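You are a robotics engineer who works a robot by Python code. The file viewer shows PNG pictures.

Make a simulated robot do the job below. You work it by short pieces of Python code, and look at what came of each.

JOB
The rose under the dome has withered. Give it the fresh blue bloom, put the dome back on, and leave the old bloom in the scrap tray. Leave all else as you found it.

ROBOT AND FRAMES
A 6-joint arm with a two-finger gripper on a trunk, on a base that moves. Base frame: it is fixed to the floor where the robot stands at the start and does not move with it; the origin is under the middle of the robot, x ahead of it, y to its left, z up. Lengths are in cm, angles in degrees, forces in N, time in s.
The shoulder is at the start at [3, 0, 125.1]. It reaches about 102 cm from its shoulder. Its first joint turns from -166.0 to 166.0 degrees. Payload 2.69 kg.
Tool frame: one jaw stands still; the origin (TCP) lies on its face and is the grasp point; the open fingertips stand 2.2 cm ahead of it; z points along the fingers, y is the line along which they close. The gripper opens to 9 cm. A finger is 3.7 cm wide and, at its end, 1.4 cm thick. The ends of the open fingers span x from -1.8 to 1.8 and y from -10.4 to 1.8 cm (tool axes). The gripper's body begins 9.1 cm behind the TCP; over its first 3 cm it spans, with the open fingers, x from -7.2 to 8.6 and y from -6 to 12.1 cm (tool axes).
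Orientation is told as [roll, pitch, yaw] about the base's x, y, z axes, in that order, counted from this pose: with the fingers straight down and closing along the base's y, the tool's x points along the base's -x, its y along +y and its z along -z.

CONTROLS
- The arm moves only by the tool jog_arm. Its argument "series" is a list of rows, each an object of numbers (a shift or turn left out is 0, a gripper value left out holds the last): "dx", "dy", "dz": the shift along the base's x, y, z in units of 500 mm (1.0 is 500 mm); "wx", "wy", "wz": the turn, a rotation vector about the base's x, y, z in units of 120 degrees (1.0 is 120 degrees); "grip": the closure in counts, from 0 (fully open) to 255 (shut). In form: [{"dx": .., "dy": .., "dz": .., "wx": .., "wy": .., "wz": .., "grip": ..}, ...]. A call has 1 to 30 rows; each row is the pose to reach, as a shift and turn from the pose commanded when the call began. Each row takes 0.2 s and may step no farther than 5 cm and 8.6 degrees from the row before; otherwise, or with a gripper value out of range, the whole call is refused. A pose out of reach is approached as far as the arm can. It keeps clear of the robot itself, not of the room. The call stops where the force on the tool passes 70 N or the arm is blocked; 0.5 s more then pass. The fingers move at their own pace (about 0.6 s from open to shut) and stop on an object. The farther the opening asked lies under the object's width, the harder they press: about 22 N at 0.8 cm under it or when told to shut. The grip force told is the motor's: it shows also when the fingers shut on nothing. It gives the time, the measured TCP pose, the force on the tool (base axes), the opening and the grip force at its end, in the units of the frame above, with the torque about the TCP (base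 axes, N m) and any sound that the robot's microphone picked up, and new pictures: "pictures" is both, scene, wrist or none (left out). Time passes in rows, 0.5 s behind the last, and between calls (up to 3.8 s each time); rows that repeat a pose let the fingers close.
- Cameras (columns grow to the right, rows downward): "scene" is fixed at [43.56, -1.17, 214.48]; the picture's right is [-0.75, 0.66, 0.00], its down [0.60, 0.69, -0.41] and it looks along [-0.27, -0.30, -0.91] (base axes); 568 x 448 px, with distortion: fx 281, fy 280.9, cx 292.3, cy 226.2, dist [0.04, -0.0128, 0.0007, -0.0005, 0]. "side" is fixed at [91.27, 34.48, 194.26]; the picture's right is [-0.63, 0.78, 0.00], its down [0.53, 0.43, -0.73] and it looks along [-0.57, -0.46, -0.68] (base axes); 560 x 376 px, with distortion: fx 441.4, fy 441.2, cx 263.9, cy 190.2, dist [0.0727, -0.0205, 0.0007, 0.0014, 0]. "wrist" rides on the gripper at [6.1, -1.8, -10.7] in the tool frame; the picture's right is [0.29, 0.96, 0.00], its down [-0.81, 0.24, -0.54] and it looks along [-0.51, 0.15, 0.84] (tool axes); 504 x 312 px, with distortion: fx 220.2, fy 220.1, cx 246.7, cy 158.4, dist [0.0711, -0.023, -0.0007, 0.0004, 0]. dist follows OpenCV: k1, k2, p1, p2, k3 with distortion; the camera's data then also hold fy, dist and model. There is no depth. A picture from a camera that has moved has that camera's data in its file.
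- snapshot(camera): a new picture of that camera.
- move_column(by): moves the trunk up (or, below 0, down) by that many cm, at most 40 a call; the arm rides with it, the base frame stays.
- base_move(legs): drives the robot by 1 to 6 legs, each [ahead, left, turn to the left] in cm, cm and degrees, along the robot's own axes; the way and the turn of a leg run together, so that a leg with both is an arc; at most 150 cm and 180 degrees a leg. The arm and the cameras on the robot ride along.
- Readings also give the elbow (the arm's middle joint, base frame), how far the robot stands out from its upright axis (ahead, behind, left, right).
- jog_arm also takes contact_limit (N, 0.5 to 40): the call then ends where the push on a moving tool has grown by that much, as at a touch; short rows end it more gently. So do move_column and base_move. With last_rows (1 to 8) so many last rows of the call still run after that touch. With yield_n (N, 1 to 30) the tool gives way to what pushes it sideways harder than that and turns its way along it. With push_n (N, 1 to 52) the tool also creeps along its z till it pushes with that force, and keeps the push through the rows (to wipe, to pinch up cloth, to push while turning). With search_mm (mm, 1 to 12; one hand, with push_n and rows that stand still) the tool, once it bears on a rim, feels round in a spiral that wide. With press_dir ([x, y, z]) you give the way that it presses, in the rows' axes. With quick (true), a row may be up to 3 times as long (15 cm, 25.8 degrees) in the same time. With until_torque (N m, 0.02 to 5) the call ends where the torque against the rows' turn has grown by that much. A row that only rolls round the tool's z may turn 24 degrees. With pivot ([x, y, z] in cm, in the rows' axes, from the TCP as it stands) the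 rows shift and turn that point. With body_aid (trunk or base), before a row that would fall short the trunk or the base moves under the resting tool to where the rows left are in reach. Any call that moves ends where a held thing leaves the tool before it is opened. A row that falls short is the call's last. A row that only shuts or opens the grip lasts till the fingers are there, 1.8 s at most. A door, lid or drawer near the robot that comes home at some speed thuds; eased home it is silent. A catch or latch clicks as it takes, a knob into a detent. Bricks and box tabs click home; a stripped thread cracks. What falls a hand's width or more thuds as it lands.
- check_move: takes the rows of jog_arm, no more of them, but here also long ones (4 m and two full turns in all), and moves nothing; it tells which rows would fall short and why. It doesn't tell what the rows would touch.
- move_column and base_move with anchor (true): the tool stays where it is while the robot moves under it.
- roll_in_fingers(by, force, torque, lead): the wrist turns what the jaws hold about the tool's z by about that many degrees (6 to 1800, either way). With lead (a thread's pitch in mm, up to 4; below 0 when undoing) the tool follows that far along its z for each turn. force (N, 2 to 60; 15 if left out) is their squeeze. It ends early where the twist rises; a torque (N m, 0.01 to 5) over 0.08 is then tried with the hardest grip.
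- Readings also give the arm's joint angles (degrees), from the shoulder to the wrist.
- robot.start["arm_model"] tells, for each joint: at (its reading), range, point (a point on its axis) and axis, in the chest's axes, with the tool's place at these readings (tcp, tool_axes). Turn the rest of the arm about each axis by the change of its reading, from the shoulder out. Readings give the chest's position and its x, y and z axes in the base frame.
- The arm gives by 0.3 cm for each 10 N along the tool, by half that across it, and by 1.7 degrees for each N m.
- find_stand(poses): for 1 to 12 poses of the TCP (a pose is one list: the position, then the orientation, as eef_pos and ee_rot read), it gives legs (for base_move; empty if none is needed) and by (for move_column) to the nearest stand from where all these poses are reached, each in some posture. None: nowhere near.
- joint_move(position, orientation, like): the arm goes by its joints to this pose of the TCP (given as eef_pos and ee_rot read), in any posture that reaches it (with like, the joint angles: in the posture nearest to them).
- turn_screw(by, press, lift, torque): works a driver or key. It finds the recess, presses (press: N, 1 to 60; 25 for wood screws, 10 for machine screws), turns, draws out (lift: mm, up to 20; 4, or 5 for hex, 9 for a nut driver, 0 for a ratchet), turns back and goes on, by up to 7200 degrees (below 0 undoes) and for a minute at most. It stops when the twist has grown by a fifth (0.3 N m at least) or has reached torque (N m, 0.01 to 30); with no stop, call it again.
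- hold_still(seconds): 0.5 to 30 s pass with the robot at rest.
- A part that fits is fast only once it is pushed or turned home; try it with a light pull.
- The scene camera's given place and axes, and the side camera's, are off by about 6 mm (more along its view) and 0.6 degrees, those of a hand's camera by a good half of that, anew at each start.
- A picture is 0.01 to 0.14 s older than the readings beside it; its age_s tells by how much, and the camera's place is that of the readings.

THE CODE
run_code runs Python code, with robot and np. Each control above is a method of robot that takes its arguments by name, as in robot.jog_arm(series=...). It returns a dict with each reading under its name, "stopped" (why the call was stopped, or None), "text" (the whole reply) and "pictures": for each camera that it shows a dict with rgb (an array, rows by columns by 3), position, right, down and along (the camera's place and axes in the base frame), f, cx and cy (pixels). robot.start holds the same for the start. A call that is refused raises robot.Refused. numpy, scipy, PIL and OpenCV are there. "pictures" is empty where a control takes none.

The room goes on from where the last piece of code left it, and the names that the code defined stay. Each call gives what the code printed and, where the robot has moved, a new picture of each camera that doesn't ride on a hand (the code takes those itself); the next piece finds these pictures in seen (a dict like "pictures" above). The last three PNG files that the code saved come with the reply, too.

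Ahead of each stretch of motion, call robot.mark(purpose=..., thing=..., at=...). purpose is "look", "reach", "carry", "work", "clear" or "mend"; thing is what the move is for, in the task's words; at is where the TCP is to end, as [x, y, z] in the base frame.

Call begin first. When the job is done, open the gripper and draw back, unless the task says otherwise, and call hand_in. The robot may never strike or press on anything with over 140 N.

Request:
begin()

```text
The code runs in /workdir/runs/start0.
time_s: 0.0
eef_pos: [8.79, -45.64, 105.69]
ee_rot: [0.1, 0.0, 0.0]
ft_force: [0.4, -0.4, -0.6]
torque: [0.01, 0.01, -0.01]
opening: 9.01
grasp_force: 0.2
joint angles: [82.6, 27.7, 0.0, 120.1, 0.0, 32.1, -82.6]
elbow: [5.94, -22.51, 159.39]
trunk travel left (down, up): [-32.0, 22.0]
robot x, y, heading: [0.18, 0.25, -0.0]
stands out: [27.0, 27.0, 27.0, 56.3]
chest position: [0.03, -0.31, 124.95]
chest axes: [[1.0, 0.0, -0.0007], [0.0, 1.0, 0.0024], [0.0007, -0.0024, 1.0]]
at 0 s; pictures: scene, side
```

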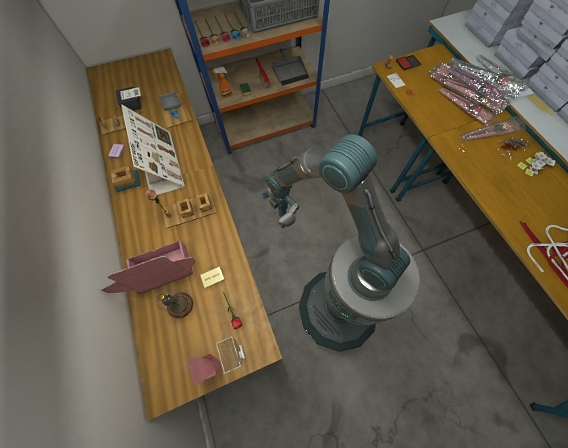

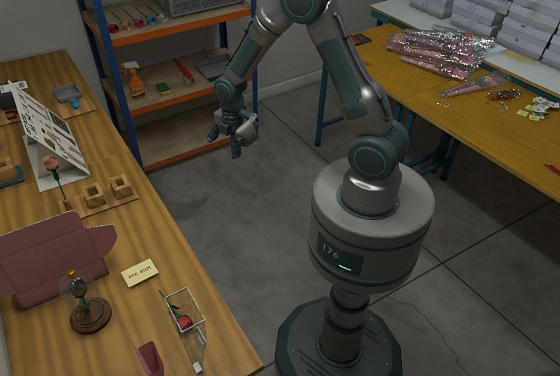

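```python
from PIL import Image
import cv2, json
print(robot.start.keys())
for k,v in robot.start.items():
    if k not in('pictures',): print(k, v)
P=robot.start['pictures']
for k,v in P.items():
    print(k,{a:b for a,b in v.items() if a!='rgb'})
def crop(img,box,s,name):
    x0,y0,x1,y1=box
    im=Image.fromarray(img[y0:y1,x0:x1]).resize(((x1-x0)*s,(y1-y0)*s),Image.BICUBIC)
    im.save(name)
crop(P['scene']['rgb'],(70,40,300,430),3,'a.png')
crop(P['side']['rgb'],(0,60,280,376),4,'b.png')
w=robot.snapshot(camera='wrist')
print(w.keys())
```

```text
dict_keys(['stopped', 'text', 'time_s', 'eef_pos', 'ee_rot', 'ft_force', 'torque', 'opening', 'grasp_force', 'joint angles', 'elbow', 'trunk travel left (down, up)', 'robot x, y, heading', 'stands out', 'chest position', 'chest axes', 'pictures', 'arm_model'])
stopped None
text time_s: 0.0
eef_pos: [8.79, -45.64, 105.69]
ee_rot: [0.1, 0.0, 0.0]
ft_force: [0.4, -0.4, -0.6]
torque: [0.01, 0.01, -0.01]
opening: 9.01
grasp_force: 0.2
joint angles: [82.6, 27.7, 0.0, 120.1, 0.0, 32.1, -82.6]
elbow: [5.94, -22.51, 159.39]
trunk travel left (down, up): [-32.0, 22.0]
robot x, y, heading: [0.18, 0.25, -0.0]
stands out: [27.0, 27.0, 27.0, 56.3]
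chest position: [0.03, -0.31, 124.95]
chest axes: [[1.0, 0.0, -0.0007], [0.0, 1.0, 0.0024], [0.0007, -0.0024, 1.0]]
time_s 0.0
eef_pos [8.79, -45.64, 105.69]
ee_rot [0.1, 0.0, 0.0]
ft_force [0.4, -0.4, -0.6]
torque [0.01, 0.01, -0.01]
opening 9.01
grasp_force 0.2
joint angles [82.6, 27.7, 0.0, 120.1, 0.0, 32.1, -82.6]
elbow [5.94, -22.51, 159.39]
trunk travel left (down, up) [-32.0, 22.0]
robot x, y, heading [0.18, 0.25, -0.0]
stands out [27.0, 27.0, 27.0, 56.3]
chest position [0.03, -0.31, 124.95]
chest axes [[1.0, 0.0, -0.0007], [0.0, 1.0, 0.0024], [0.0007, -0.0024, 1.0]]
arm_model {'at': [82.63, 27.72, 0.0, 120.05, -0.03, 32.14, -82.61], 'range': [[-164.0, 164.0], [-84.0, 118.0], [0.0, 0.0], [2.0, 147.0], [-164.0, 164.0], [-115.0, 115.0], [-172.0, 172.0]], 'point': [[2.92, 0.26, -17.24], [2.91, 0.3, 0.07], [3.63, -5.28, 10.85], [5.75, -21.79, 34.19], [7.01, -31.47, 26.19], [8.76, -44.99, 4.69], [8.77, -45.01, -2.31]], 'axis': [[0.0007, -0.0024, -1.0], [0.9917, 0.1282, 0.0004], [0.0, 0.0, 0.0], [0.9917, 0.1282, 0.0004], [0.069, -0.531, -0.8446], [0.9917, 0.1287, 0.0001], [0.0006, -0.004, -1.0]], 'slides': [False, False, False, False, False, False, False], 'tcp': [8.78, -45.08, -19.11], 'tool_axes': [[-1.0, 0.0, -0.0006], [0.0, 1.0, -0.004], [0.0006, -0.004, -1.0]]}
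scene {'position': array([ 43.56,  -1.17, 214.48]), 'right': array([-0.7515,  0.6597,  0.    ]), 'down': array([ 0.6031,  0.6871, -0.4052]), 'along': array([-0.2673, -0.3045, -0.9142]), 'f': 281.0, 'cx': 292.3, 'cy': 226.2, 'fy': 280.9, 'dist': array([ 0.04  , -0.0128,  0.0007, -0.0005,  0.    ]), 'model': 'radial', 'age_s': 0.031}
wrist {'position': array([  2.75, -47.47, 116.27]), 'right': array([-0.2876,  0.9578,  0.0012]), 'down': array([0.8091, 0.2422, 0.5353]), 'along': array([ 0.5125,  0.1549, -0.8446]), 'f': 220.2, 'cx': 246.7, 'cy': 158.4, 'fy': 220.1, 'dist': array([ 0.0711, -0.023 , -0.0007,  0.0004,  0.    ]), 'model': 'radial', 'age_s': 0.052}
side {'position': array([ 91.27,  34.48, 194.26]), 'right': array([-0.6312,  0.7756,  0.    ]), 'down': array([ 0.5263,  0.4283, -0.7345]), 'along': array([-0.5697, -0.4636, -0.6786]), 'f': 441.4, 'cx': 263.9, 'cy': 190.2, 'fy': 441.2, 'dist': array([ 0.0727, -0.0205,  0.0007,  0.0014,  0.    ]), 'model': 'radial', 'age_s': 0.022}
dict_keys(['stopped', 'text', 'taken', 'pictures'])
at 0 s; pictures: a.png, b.png
```

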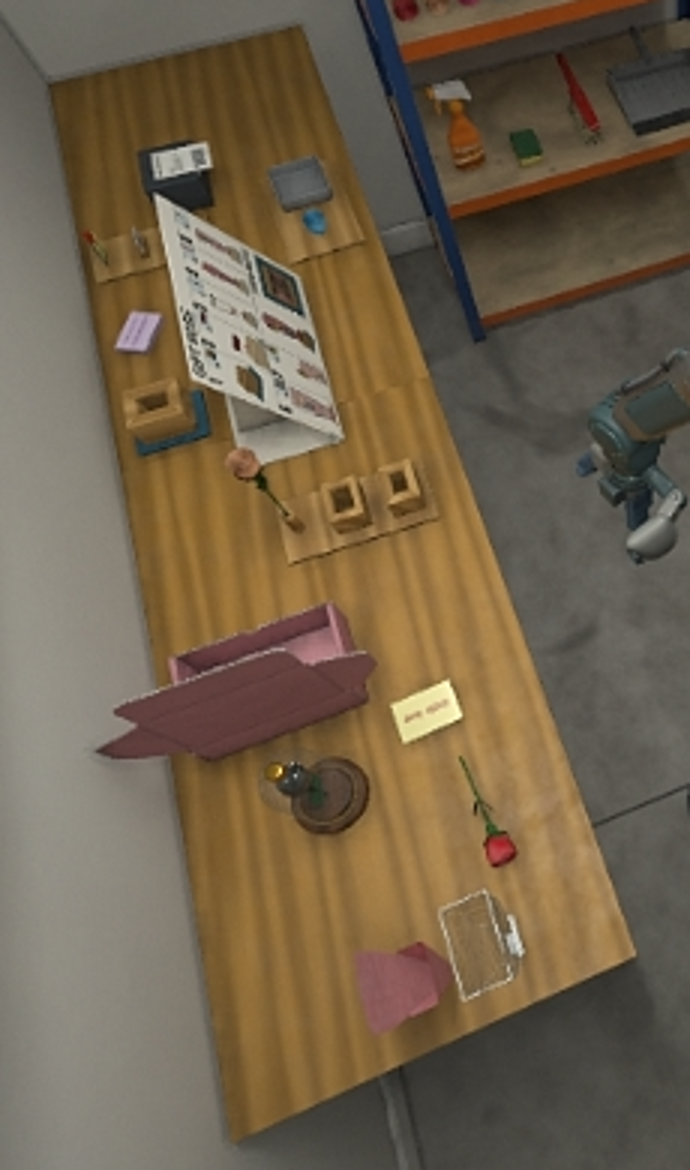

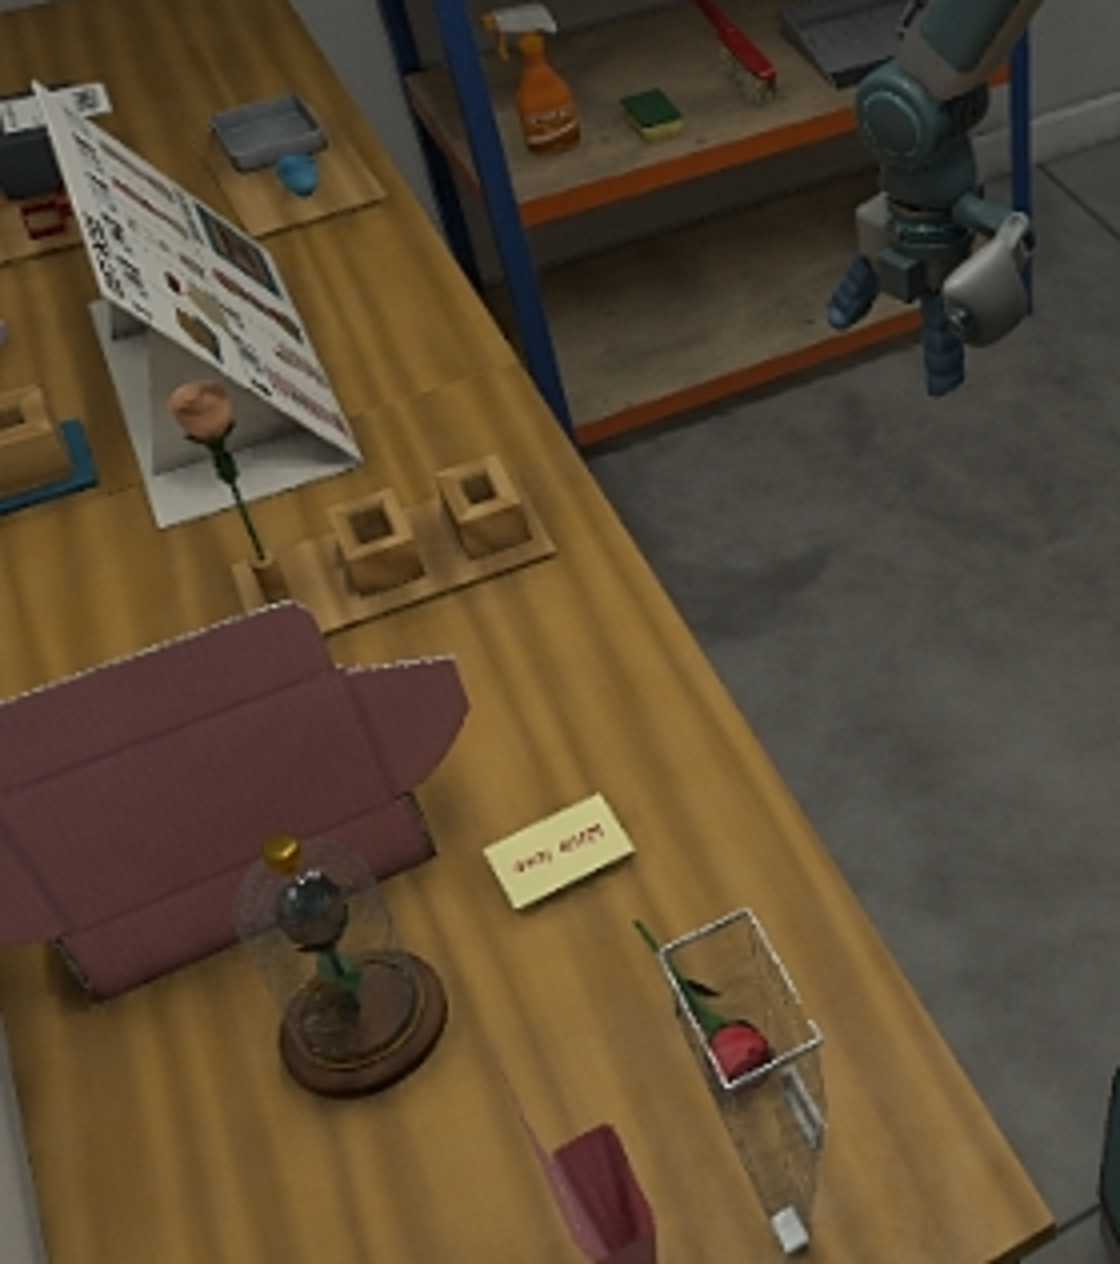

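```python
def K(c): return np.array([[c['f'],0,c['cx']],[0,c['fy'],c['cy']],[0,0,1.]])
def Rc(c): return np.array([c['right'],c['down'],c['along']])
def ray(c,u,v):
    p=cv2.undistortPoints(np.array([[[u,v]]],float),K(c),np.array(c['dist'],float))[0,0]
    d=Rc(c).T@np.array([p[0],p[1],1]); return d/np.linalg.norm(d)
def proj(c,X):
    X=np.atleast_2d(np.array(X,float)); Xc=(X-c['position'])@Rc(c).T
    return cv2.projectPoints(Xc,np.zeros(3),np.zeros(3),K(c),np.array(c['dist'],float))[0][:,0]
def onz(c,u,v,z):
    d=ray(c,u,v); return c['position']+d*(z-c['position'][2])/d[2]
def tri(*obs):
    A=np.zeros((3,3));b=np.zeros(3)
    for c,u,v in obs:
        d=ray(c,u,v);M=np.eye(3)-np.outer(d,d);A+=M;b+=M@c['position']
    X=np.linalg.solve(A,b)
    return X.round(2),[ (proj(c,X)[0]-[u,v]).round(1) for c,u,v in obs]
def zoom(img,box,s,name,grid=10,gain=1.0):
    from PIL import ImageDraw
    x0,y0,x1,y1=box
    a=np.clip(img[y0:y1,x0:x1].astype(float)*gain,0,255).astype(np.uint8)
    im=Image.fromarray(a).resize(((x1-x0)*s,(y1-y0)*s),Image.BICUBIC)
    d=ImageDraw.Draw(im)
    for x in range((x0//grid+1)*grid,x1,grid):
        X=(x-x0+.5)*s; d.line([X,0,X,8],fill='yellow'); d.text((X+2,8),str(x),fill='yellow')
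    for y in range((y0//grid+1)*grid,y1,grid):
        Y=(y-y0+.5)*s; d.line([0,Y,8,Y],fill='yellow'); d.text((10,Y-4),str(y),fill='yellow')
    im.save(name); return im
def avg(cam,n=8):
    ps=[robot.snapshot(camera=cam)['pictures'][cam] for i in range(n)]
    c=dict(ps[0]); c['rgb']=np.mean([p['rgb'] for p in ps],0).round().astype(np.uint8); return c
S0=avg('scene'); D0=avg('side')
zoom(S0['rgb'],(140,265,220,335),12,'a.png',gain=1.4)
zoom(D0['rgb'],(45,255,135,345),11,'b.png',gain=1.6)
i1=zoom(S0['rgb'],(145,80,205,135),10,'c.png',gain=1.4)
i2=zoom(D0['rgb'],(40,72,105,127),10,'c.png',gain=1.6)
im=Image.new('RGB',(1250,550));im.paste(i1,(0,0));im.paste(i2,(600,0));im.save('c.png')
```

```text
at 0 s; pictures: a.png, b.png, c.png
```

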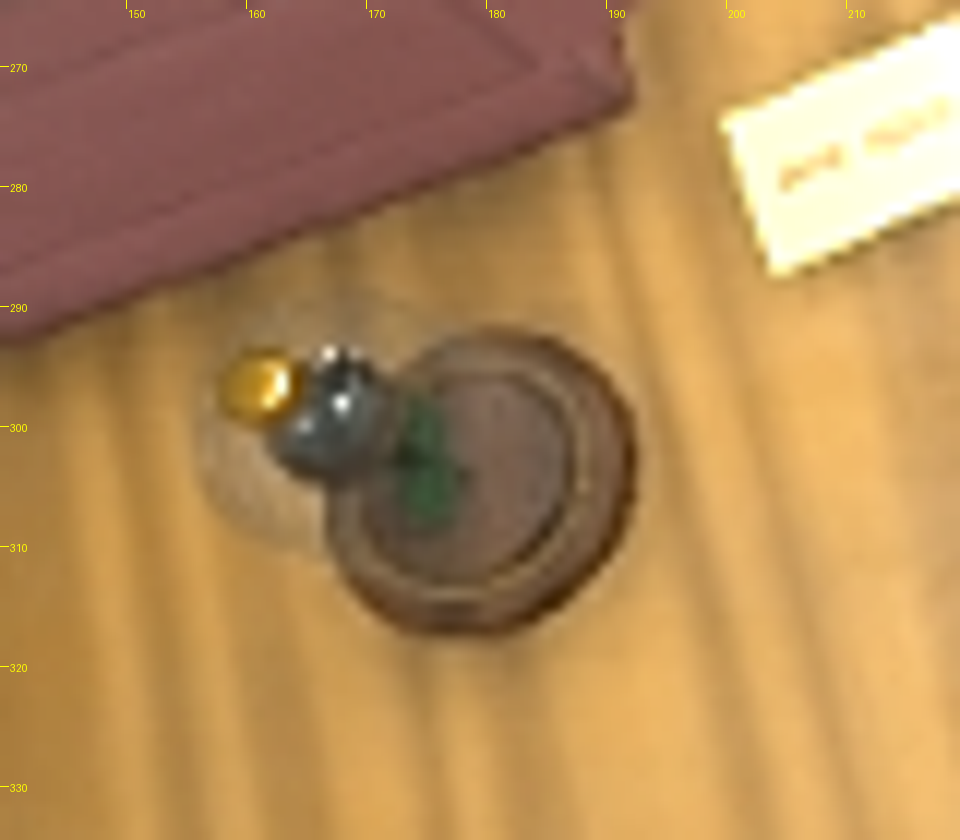

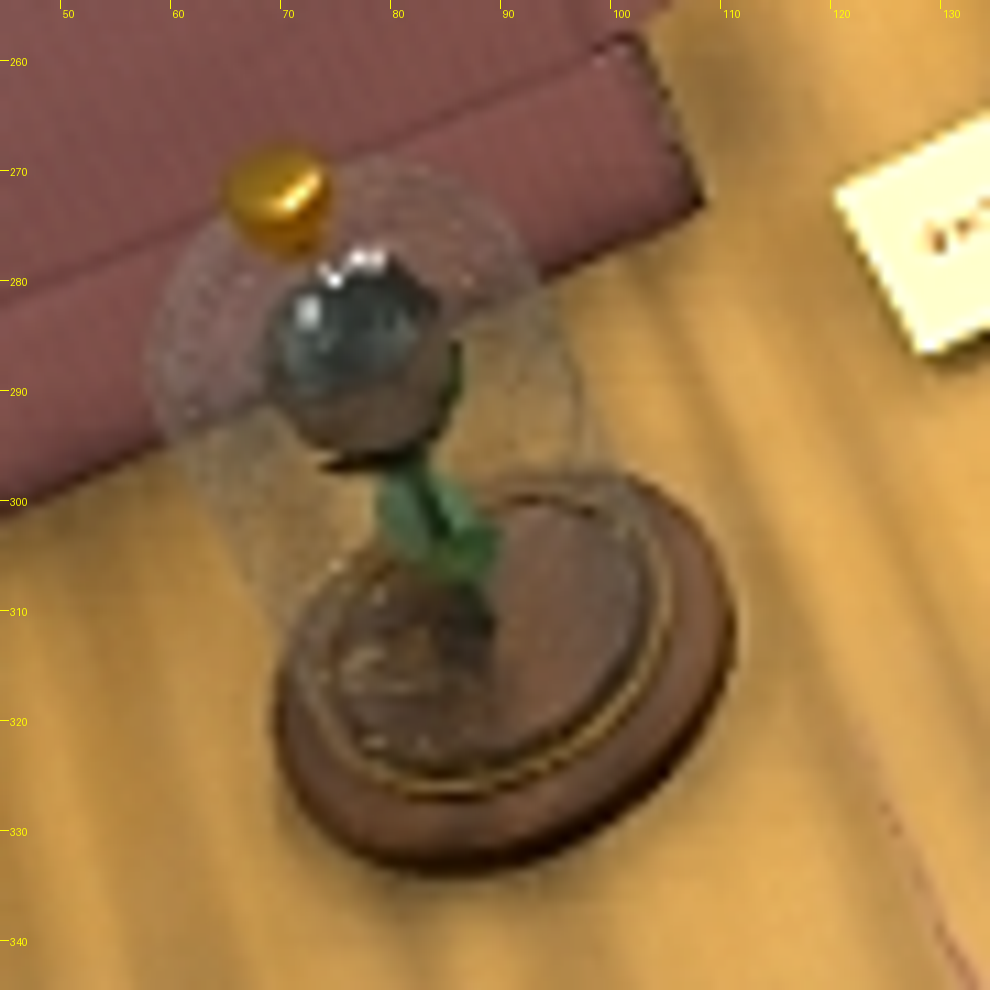

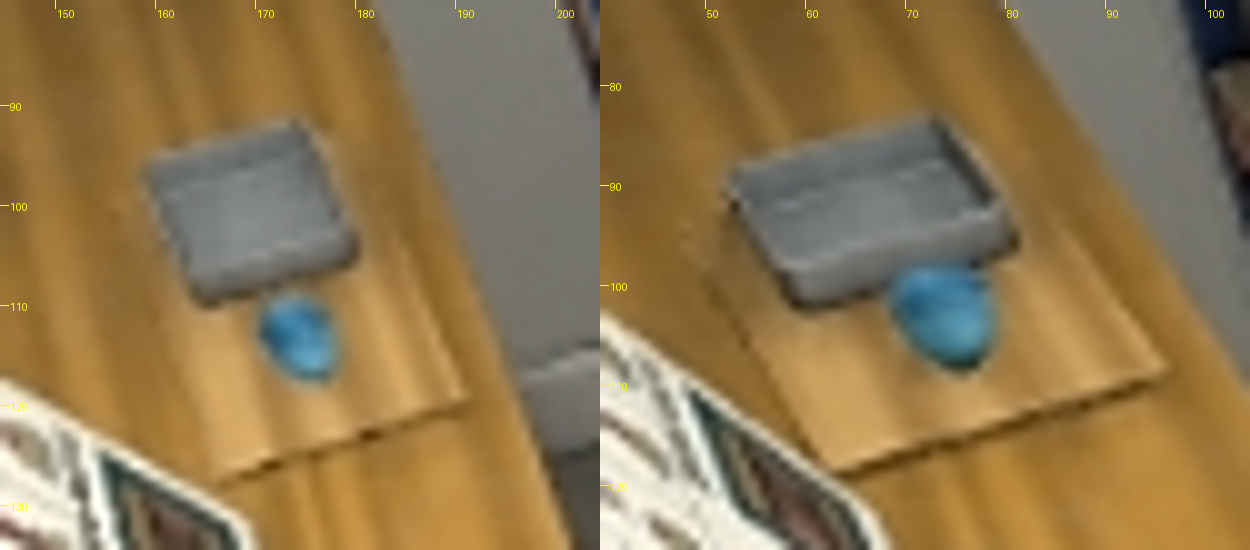

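```python
print('knob',tri((S0,161.3,296.5),(D0,69.8,272)))
print('old',tri((S0,167,299.3),(D0,77.3,287)))
print('base',tri((S0,179,304.3),(D0,89.5,314.3)))
print('blue',tri((S0,174.4,113.2),(D0,73.8,102.8)))
print('tray',[tri((S0,*a),(D0,*b)) for a,b in [((158.8,95.8),(52,88.8)),((174,91.3),(73,83)),((179,102.3),(79.5,92)),((163.8,107),(58.2,98))]])
print('board',tri((S0,191,119.2),(D0,96,108.3)),tri((S0,166.5,127),(D0,62.5,118.5)))
print('card',tri((S0,199.5,274.5),(D0,120.3,272)),tri((S0,204,287.5),(D0,128.5,286.8)))
print('corner',tri((S0,281.5,358.3),(D0,263.5,366)))
zoom(S0['rgb'],(90,150,290,420),4,'a.png',grid=20,gain=1.3)
zoom(D0['rgb'],(0,130,280,376),4,'b.png',grid=20,gain=1.5)
Image.fromarray(w['pictures']['wrist']['rgb']).resize((1008,624)).save('c.png')
```

```text
knob (array([ 68.64, -49.82, 100.33]), [array([2.3, 0.3]), array([-3.5, -0.6])])
old (array([ 68.77, -49.83,  93.93]), [array([2.8, 0.4]), array([-4.3, -0.7])])
base (array([ 68.85, -49.85,  80.55]), [array([2.2, 0.3]), array([-3.5, -0.5])])
blue (array([   9.5 , -145.34,   85.69]), [array([2.2, 0.9]), array([-2.8, -1.1])])
tray [(array([   9.28, -162.68,   86.37]), [array([2.2, 1. ]), array([-2.9, -1.2])]), (array([   0.36, -159.21,   86.9 ]), [array([2.3, 1.1]), array([-2.9, -1.2])]), (array([   2.92, -150.2 ,   86.46]), [array([2. , 0.9]), array([-2.7, -1. ])]), (array([  11.81, -153.48,   86.02]), [array([1.9, 0.8]), array([-2.4, -1. ])])]
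board (array([   3.84, -137.85,   83.03]), [array([2. , 0.8]), array([-2.7, -0.9])]) (array([  18.18, -142.16,   82.97]), [array([2.1, 0.8]), array([-2.9, -1. ])])
card (array([ 54.13, -55.3 ,  80.53]), [array([2.2, 0.4]), array([-3.3, -0.5])]) (array([ 56.03, -48.66,  80.66]), [array([2.1, 0.4]), array([-3.2, -0.5])])
corner (array([48.32, -1.68, 78.09]), [array([1.8, 0.5]), array([-3. , -0.2])])
at 0 s; pictures: a.png, b.png, c.png
```

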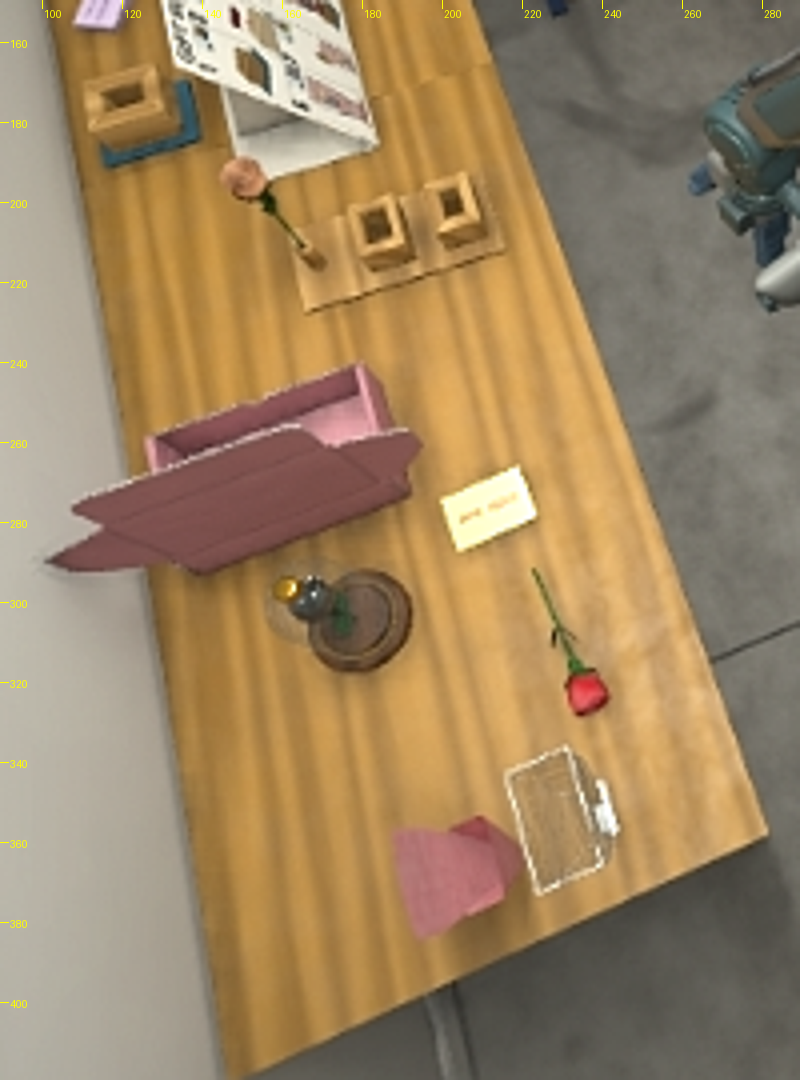

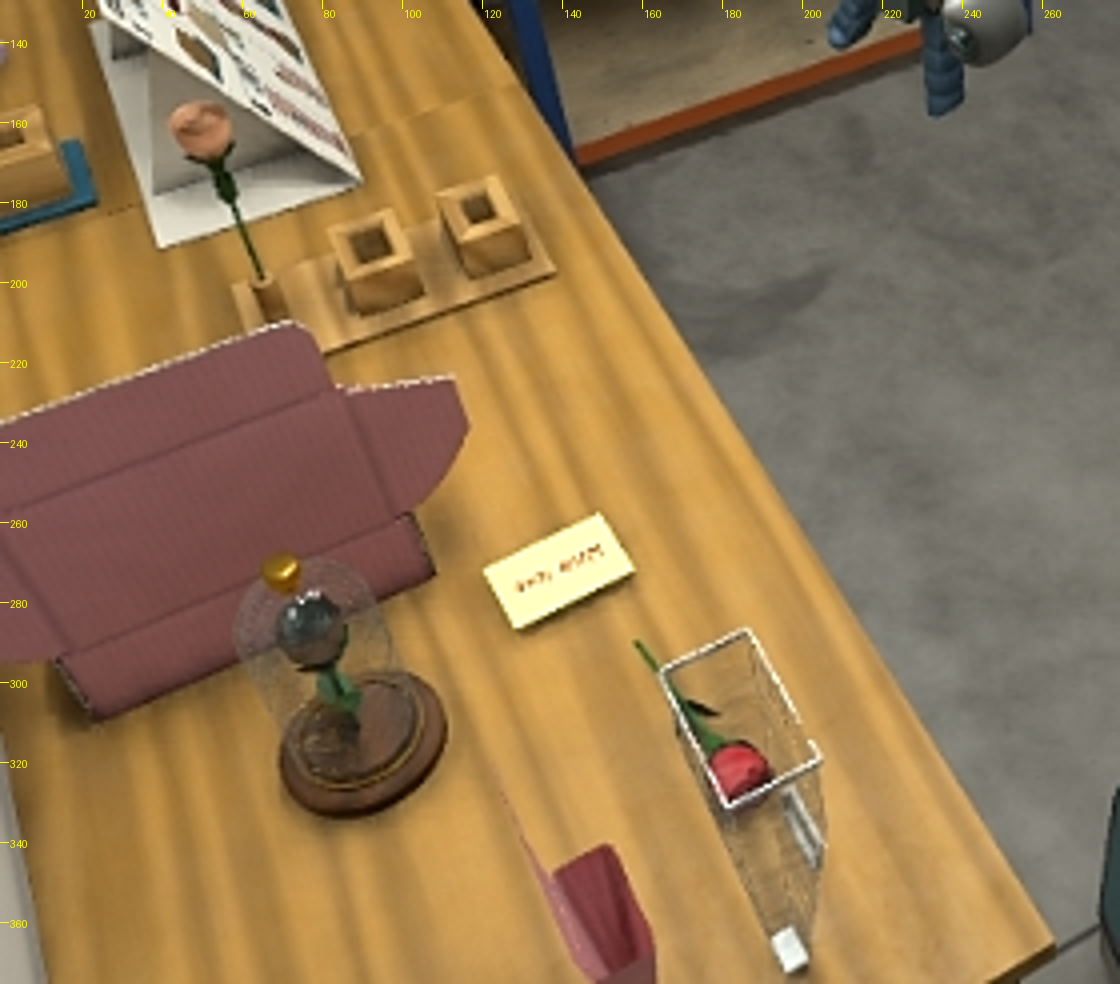

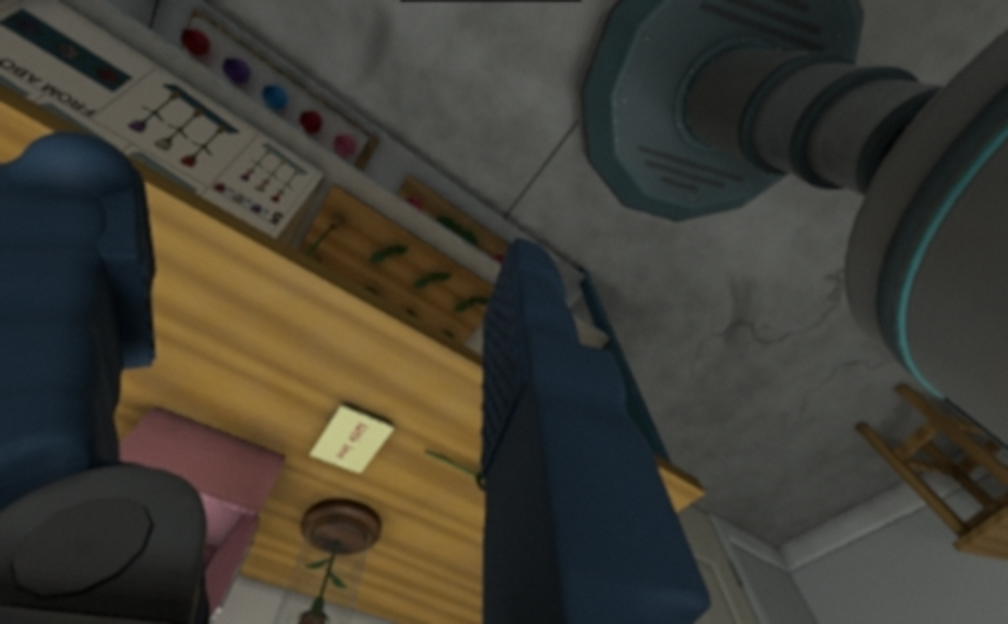

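```python
W0=avg('wrist')
zoom(W0['rgb'],(50,180,250,312),6,'a.png',gain=1.8)
zoom(W0['rgb'],(0,0,260,180),5,'b.png',gain=1.8,grid=20)
i1=zoom(S0['rgb'],(250,165,310,235),10,'c.png',gain=1.6)
i2=zoom(D0['rgb'],(200,95,265,165),10,'c.png',gain=1.8)
im=Image.new('RGB',(1250,700));im.paste(i1,(0,0));im.paste(i2,(600,0));im.save('c.png')
T=np.array(robot.start['eef_pos'])
for c in (S0,D0,W0): print(proj(c,[T,T+[0,0,-2.2],T+[0,-9,-2.2]]).round(1))
```

```text
[[284.9 209.1]
 [285.  211.4]
 [272.1 198. ]]
[[233.  151.4]
 [233.4 156.7]
 [213.6 146.3]]
[[246.8 152.4]
 [246.7 134.9]
 [ 93.5  92.7]]
at 0 s; pictures: a.png, b.png, c.png
```

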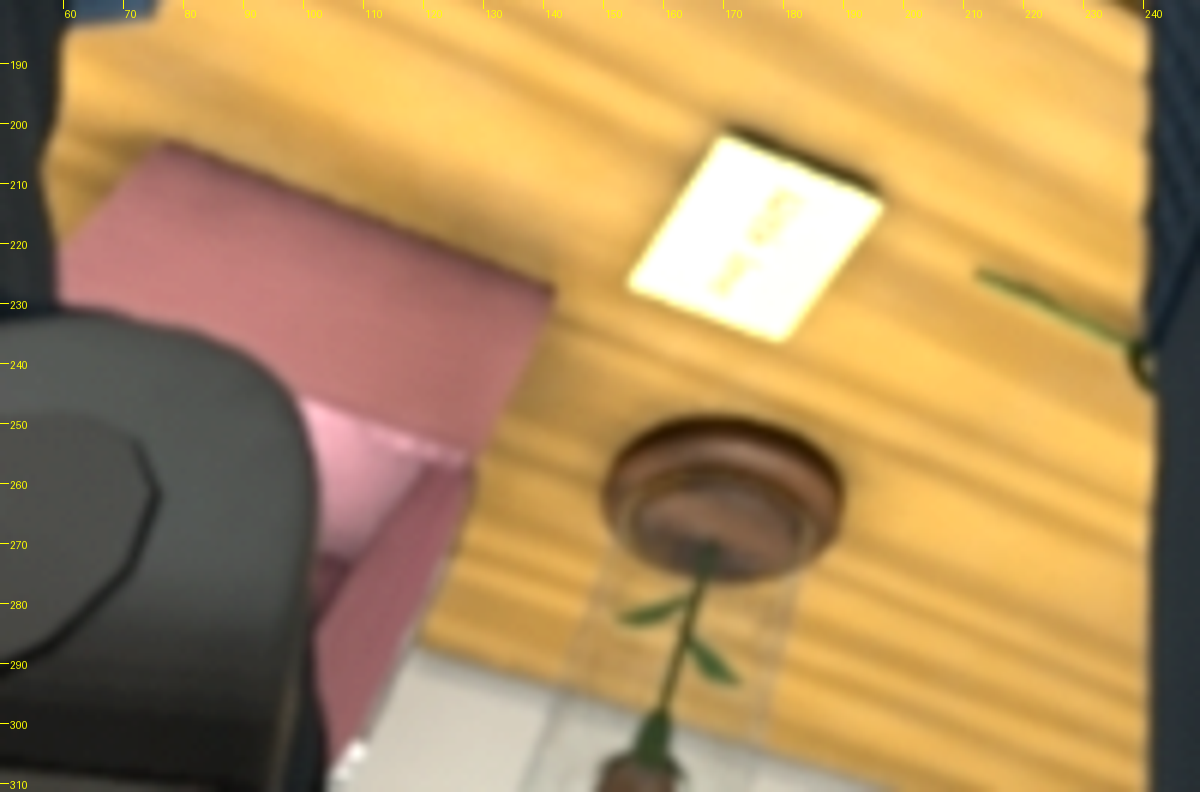

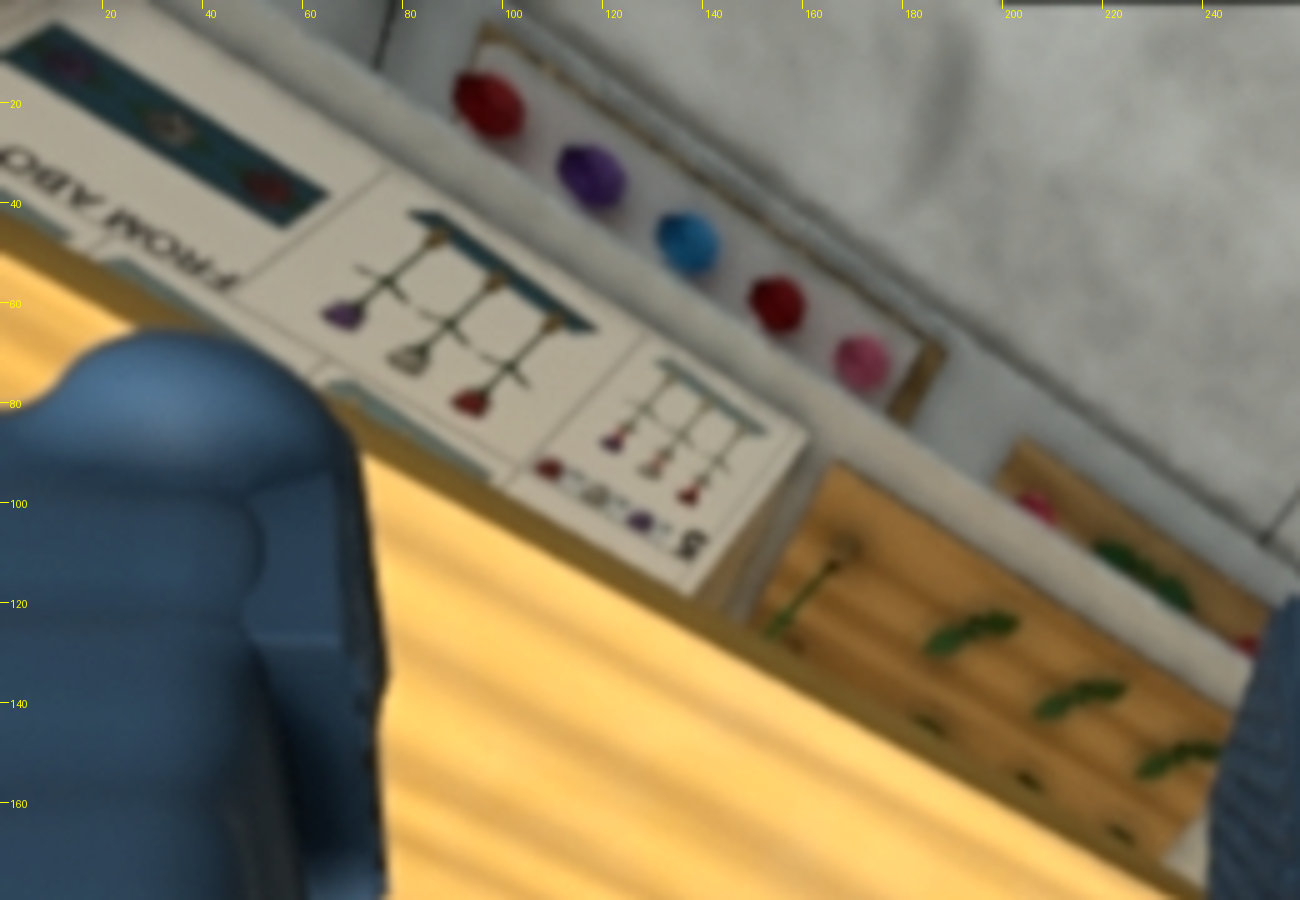

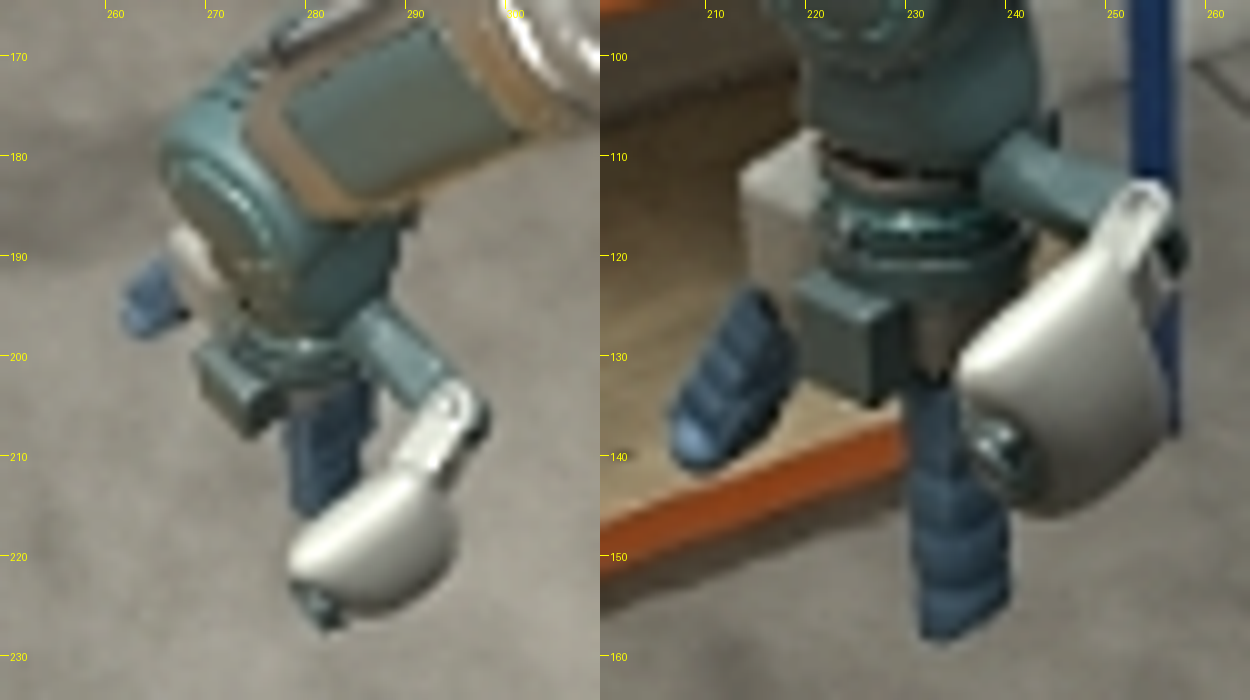

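```python
from scipy.optimize import least_squares
from scipy.spatial.transform import Rotation as Rot
def adj(c,p):
    d=dict(c); R=Rot.from_rotvec(np.radians(p[3:6])).as_matrix()
    d['position']=c['position']+p[:3]
    for k in('right','down','along'): d[k]=R@c[k]
    return d
T=np.array(robot.start['eef_pos'])
obs={
'c1':{'S':(199.5,274.5),'D':(120.3,272),'W':(153.8,227.3)},
'c2':{'S':(204,287.5),'D':(128.5,286.8),'W':(179.5,236.3)},
'c3':{'S':(223.8,278.7),'D':(158,272),'W':(196.7,213.5)},
'c4':{'S':(219.3,265.7),'D':(149.3,257.5),'W':(169.3,202.3)},
'stemtip':{'S':(223,291.5),'D':(158.5,289.8),'W':(212,225)},
'boxc':{'S':(192,272.7),'D':(108.3,273),'W':(141.7,227.3)},
'knob':{'S':(161.3,296.5),'D':(69.8,272)},
'old':{'S':(167,299.3),'D':(77.3,287)},
'base':{'S':(179,304.3),'D':(89.5,314.3),'W':(170,263)},
'blue':{'S':(174.4,113.2),'D':(73.8,102.8)},
't1':{'S':(158.8,95.8),'D':(52,88.8)},'t2':{'S':(174,91.3),'D':(73,83)},'t3':{'S':(179,102.3),'D':(79.5,92)},'t4':{'S':(163.8,107),'D':(58.2,98)},
'b1':{'S':(191,119.2),'D':(96,108.3)},'b2':{'S':(166.5,127),'D':(62.5,118.5)},
'corner':{'S':(281.5,357.5),'D':(263.3,365.5),'W':(351.5,245.5)},
'h1':{'S':(215.5,212),'D':(138,196.7)},
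'sign':{'S':(184,185.5),'D':(89.7,174)},
'peach':{'S':(150,193.5),'D':(49.5,161.5)},
'lid1':{'S':(164,255.5),'D':(74,210)},
'flap':{'S':(195,260.5),'D':(116.5,235.5)},
'flap2':{'S':(191.5,257),'D':(112.5,223.5)},
'cb1':{'S':(216,342.5),'D':(164.5,297)},'cb2':{'S':(231,336),'D':(186.3,287)},'cb3':{'S':(239.5,365.5),'D':(204.5,319)},'cb4':{'S':(224,372.5),'D':(181,331)},
'red':{'S':(236,322.5),'D':(184,321.5)},
}
C0={'S':S0,'D':D0,'W':W0}
names=list(obs)
X0=np.array([tri(*[(C0[k],*uv) for k,uv in obs[n].items()])[0] for n in names])
def res(p):
    cs={k:adj(C0[k],p[6*i:6*i+6]) for i,k in enumerate('SDW')}
    X=p[18:].reshape(-1,3); r=[]
    for n,x in zip(names,X):
        for k,uv in obs[n].items(): r+=list((proj(cs[k],x)[0]-uv)/0.5)
    r+=list(p[:6]/([.45]*3+[.4]*3))+list(p[6:12]/([.45]*3+[.4]*3))+list(p[12:18]/([.2]*3+[.25]*3))
    r+=[(X[names.index('b1'),2]-X[names.index('corner'),2]-0.5)/0.4,(X[names.index('h1'),2]-X[names.index('corner'),2]-0.5)/0.4,(X[names.index('boxc'),2]-X[names.index('corner'),2])/0.4]
    return np.array(r)
sol=least_squares(res,np.r_[np.zeros(18),X0.ravel()],loss='soft_l1')
print(sol.x[:18].reshape(3,6).round(2), sol.cost)
S1,D1,W1=[adj(C0[k],sol.x[6*i:6*i+6]) for i,k in enumerate('SDW')]
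PT=dict(zip(names,sol.x[18:].reshape(-1,3)))
cs={'S':S1,'D':D1,'W':W1}
for n in names: print(n,PT[n].round(1),[ (proj(cs[k],PT[n])[0]-uv).round(1).tolist() for k,uv in obs[n].items()])
print(proj(D1,[T,T+[0,0,-2.2]]))
```

```text
[[-0.01  0.11 -0.09  0.2   0.29 -0.07]
 [ 0.06 -0.04  0.03  0.23 -0.45  0.56]
 [-0.01 -0.01  0.01  0.15 -0.01 -0.08]] 10.637698774247122
c1 [ 54.3 -57.2  76.4] [[-0.1, -0.1], [-0.4, -0.3], [0.4, -0.1]]
c2 [ 56.2 -50.4  76.4] [[0.0, -0.2], [-0.1, -0.0], [0.1, -0.0]]
c3 [ 46.6 -47.5  76.2] [[0.0, 0.0], [0.4, 0.2], [-0.3, 0.1]]
c4 [ 44.5 -54.5  76.2] [[-0.3, 0.1], [0.1, -0.1], [0.0, -0.0]]
stemtip [ 50.6 -42.8  75.4] [[0.0, 0.3], [0.1, -0.0], [-0.2, 0.0]]
boxc [ 56.7 -60.7  75.2] [[0.2, 0.3], [-0.2, -0.1], [-0.0, -0.2]]
knob [ 69.2 -51.2  97.1] [[0.1, 0.0], [-0.1, -0.0]]
old [ 69.2 -51.2  90.3] [[0.9, 0.1], [-0.3, -0.1]]
base [ 69.4 -51.5  76.1] [[0.2, -0.1], [0.1, 0.2], [-0.2, 0.1]]
blue [   7.3 -154.4   78. ] [[0.0, 0.0], [-0.0, -0.0]]
t1 [   6.8 -173.6   78. ] [[0.1, 0.0], [-0.1, -0.0]]
t2 [  -2.8 -170.3   78.4] [[0.2, 0.1], [-0.2, -0.1]]
t3 [   0.2 -159.9   78.5] [[-0.1, -0.0], [0.1, 0.0]]
t4 [   9.8 -163.1   78.3] [[-0.4, -0.1], [0.2, 0.1]]
b1 [   1.4 -146.3   75.3] [[-0.1, -0.0], [0.1, 0.0]]
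b2 [  16.6 -150.6   75.4] [[0.0, 0.0], [-0.0, -0.0]]
corner [48.1 -2.  74.8] [[-0.1, 0.1], [-0.0, -0.2], [0.1, 0.1]]
h1 [ 28.1 -81.3  75.6] [[0.0, -0.5], [0.0, 0.4]]
sign [  32.  -106.6   75.8] [[-0.1, -0.0], [0.1, 0.0]]
peach [ 48.  -95.9  98.2] [[0.6, 0.1], [-0.3, -0.1]]
lid1 [ 58.5 -61.4 105.5] [[-0.9, -0.1], [0.4, 0.1]]
flap [ 51.1 -58.1  90.6] [[0.0, 0.0], [-0.0, -0.0]]
flap2 [ 51.1 -58.   96.1] [[-0.2, -0.0], [0.1, 0.0]]
cb1 [ 61.3 -20.9 105.2] [[0.1, 0.0], [-0.1, -0.0]]
cb2 [ 56.1 -19.1 105. ] [[0.1, 0.0], [-0.1, -0.0]]
cb3 [ 59.4  -9.5 105.3] [[0.0, 0.0], [-0.0, -0.0]]
cb4 [ 64.7 -11.4 105.3] [[-0.2, -0.0], [0.1, 0.0]]
red [ 54.2 -26.7  78.7] [[-0.2, -0.0], [0.1, 0.0]]
[[237.2144116  147.44961006]
 [237.50532669 152.75178443]]
at 0 s; pictures: none, as the robot has not moved
```

```python
from PIL import ImageDraw
def ortho(c,z,xr,yr,s,gain=1.3,g=10):
    xs=np.arange(xr[1],xr[0],-1/s); ys=np.arange(yr[1],yr[0],-1/s)
    Y,X=np.meshgrid(ys,xs)
    Pp=np.stack([X.ravel(),Y.ravel(),np.full(X.size,z)],1)
    uv=proj(c,Pp).reshape(X.shape+(2,)).astype(np.float32)
    a=cv2.remap(c['rgb'],uv[...,0],uv[...,1],cv2.INTER_CUBIC)
    im=Image.fromarray(np.clip(a*gain,0,255).astype(np.uint8)); d=ImageDraw.Draw(im)
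    for x in range(int(np.ceil(xr[0]/g))*g,int(xr[1])+1,g):
        for y in range(int(np.ceil(yr[0]/g))*g,int(yr[1])+1,g):
            u=(yr[1]-y)*s;v=(xr[1]-x)*s
            d.line([u-2,v,u+2,v],fill='cyan');d.line([u,v-2,u,v+2],fill='cyan')
        d.text((2,(xr[1]-x)*s-10),str(x),fill='white')
    for y in range(int(np.ceil(yr[0]/g))*g,int(yr[1])+1,g): d.text(((yr[1]-y)*s+2,2),str(y),fill='white')
    return im
ortho(S1,75,(-40,120),(-220,30),5).save('a.png')
ortho(S1,0,(-120,100),(-230,70),4).save('b.png')
for uv in [(281.5,357.5),(212.5,165.5),(170,48.5)]: print(onz(S1,*uv,75))
for uv in [(229.5,152),(316,126),(390,196),(359,136)]: print(onz(S1,*uv,0))
print(tri((S1,229.5,152),(D1,144,174)))
print('cone',tri((S1,209.5,353.5),(D1,151.5,340.5)),tri((S1,188,356),(D1,124,326)))
```

```text
[47.9785414  -2.01940359 75.        ]
[  11.62064602 -108.03840044   75.        ]
[ -24.85001951 -213.21947285   75.        ]
[ -26.38150262 -167.84144143    0.        ]
[-109.5276635  -137.57964363    0.        ]
[-103.77359124  -37.10967425    0.        ]
[-1.32279516e+02 -1.00961928e+02  2.84217094e-14]
(array([ -24.09, -162.02,    7.29]), [array([0.2, 0. ]), array([-0.2, -0. ])])
cone (array([ 67.33, -21.46,  93.19]), [array([0.3, 0. ]), array([-0.4, -0. ])]) (array([ 71.38, -24.06, 102.64]), [array([1.1, 0.1]), array([-1.7, -0.2])])
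at 0 s; pictures: a.png, b.png
```

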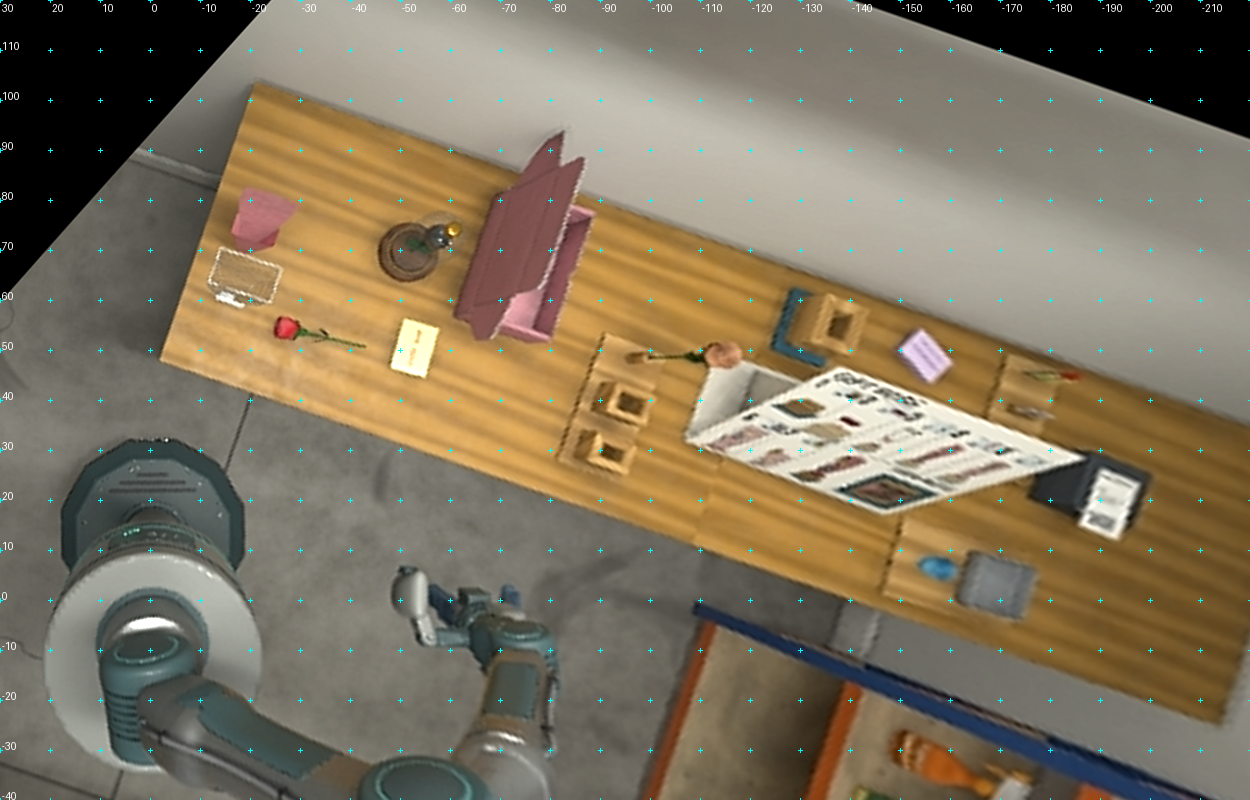

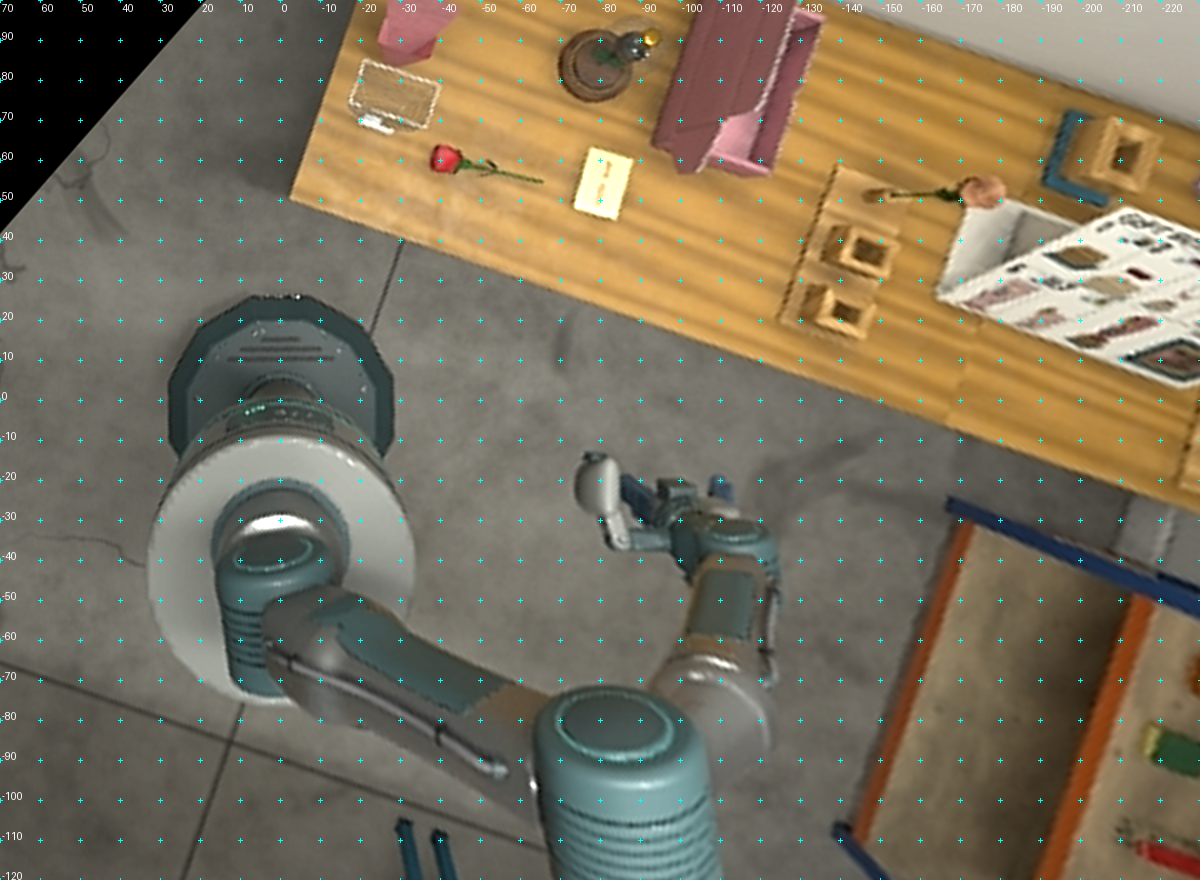

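```python
nb=np.array([0.945,-0.326,0]); ab=np.array([-0.326,-0.945,0])
def B(d,a,z=0): return d*nb+a*ab+np.array([0,0,z])
def toB(p): p=np.array(p,float); return np.array([p@nb,p@ab,p[2]]).round(1)
print('sign',[toB(tri((S1,*a),(D1,*b))[0]) for a,b in [((121.5,104.5),(9,80)),((184,185.5),(89.7,174)),((169,130.5),(68,124))]])
print(robot.find_stand(poses=[[69.5,-50,96,0,0,-19],[69.5,-50,116,0,0,-19],[69.5,-49,88,0,0,-19],[39,-65,95,0,0,-19]])['text'])
A=B(13,30); print(A)
def show(r):
    print({k:r.get(k) for k in('stopped','time_s','eef_pos','ee_rot','ft_force','torque','opening','grasp_force','joint angles','robot x, y, heading')})
    for l in r['text'].split('\n'):
        if l.split(':')[0] not in ('time_s','eef_pos','ee_rot','ft_force','torque','opening','grasp_force','joint angles','robot x, y, heading','elbow','trunk travel left (down, up)','stands out','chest position','chest axes'): print('  >',l)
robot.mark(purpose='reach',thing='dome',at=[69.6,-50.0,96.5])
r=robot.base_move(legs=[[float(A[0]),float(A[1]),0]]); show(r); LAST=r
```

```text
sign [array([ 78.7, 132.3, 101.5]), array([65. , 90.3, 75.8]), array([ 63.9, 135.7,  73. ])]
legs: [[15.0, -15.0, 0.0]]
by: 0.0
[  2.505 -32.588   0.   ]
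{'stopped': None, 'time_s': 2.8, 'eef_pos': [11.52, -78.0, 105.63], 'ee_rot': [0.1, 0.1, 0.1], 'ft_force': [0.0, 0.1, -0.2], 'torque': [-0.03, -0.02, -0.01], 'opening': 9.01, 'grasp_force': 0.0, 'joint angles': [82.6, 27.8, 0.0, 120.0, -0.1, 32.2, -82.5], 'robot x, y, heading': [2.6, -32.35, -0.1]}
at 3 s; pictures: scene, side
```

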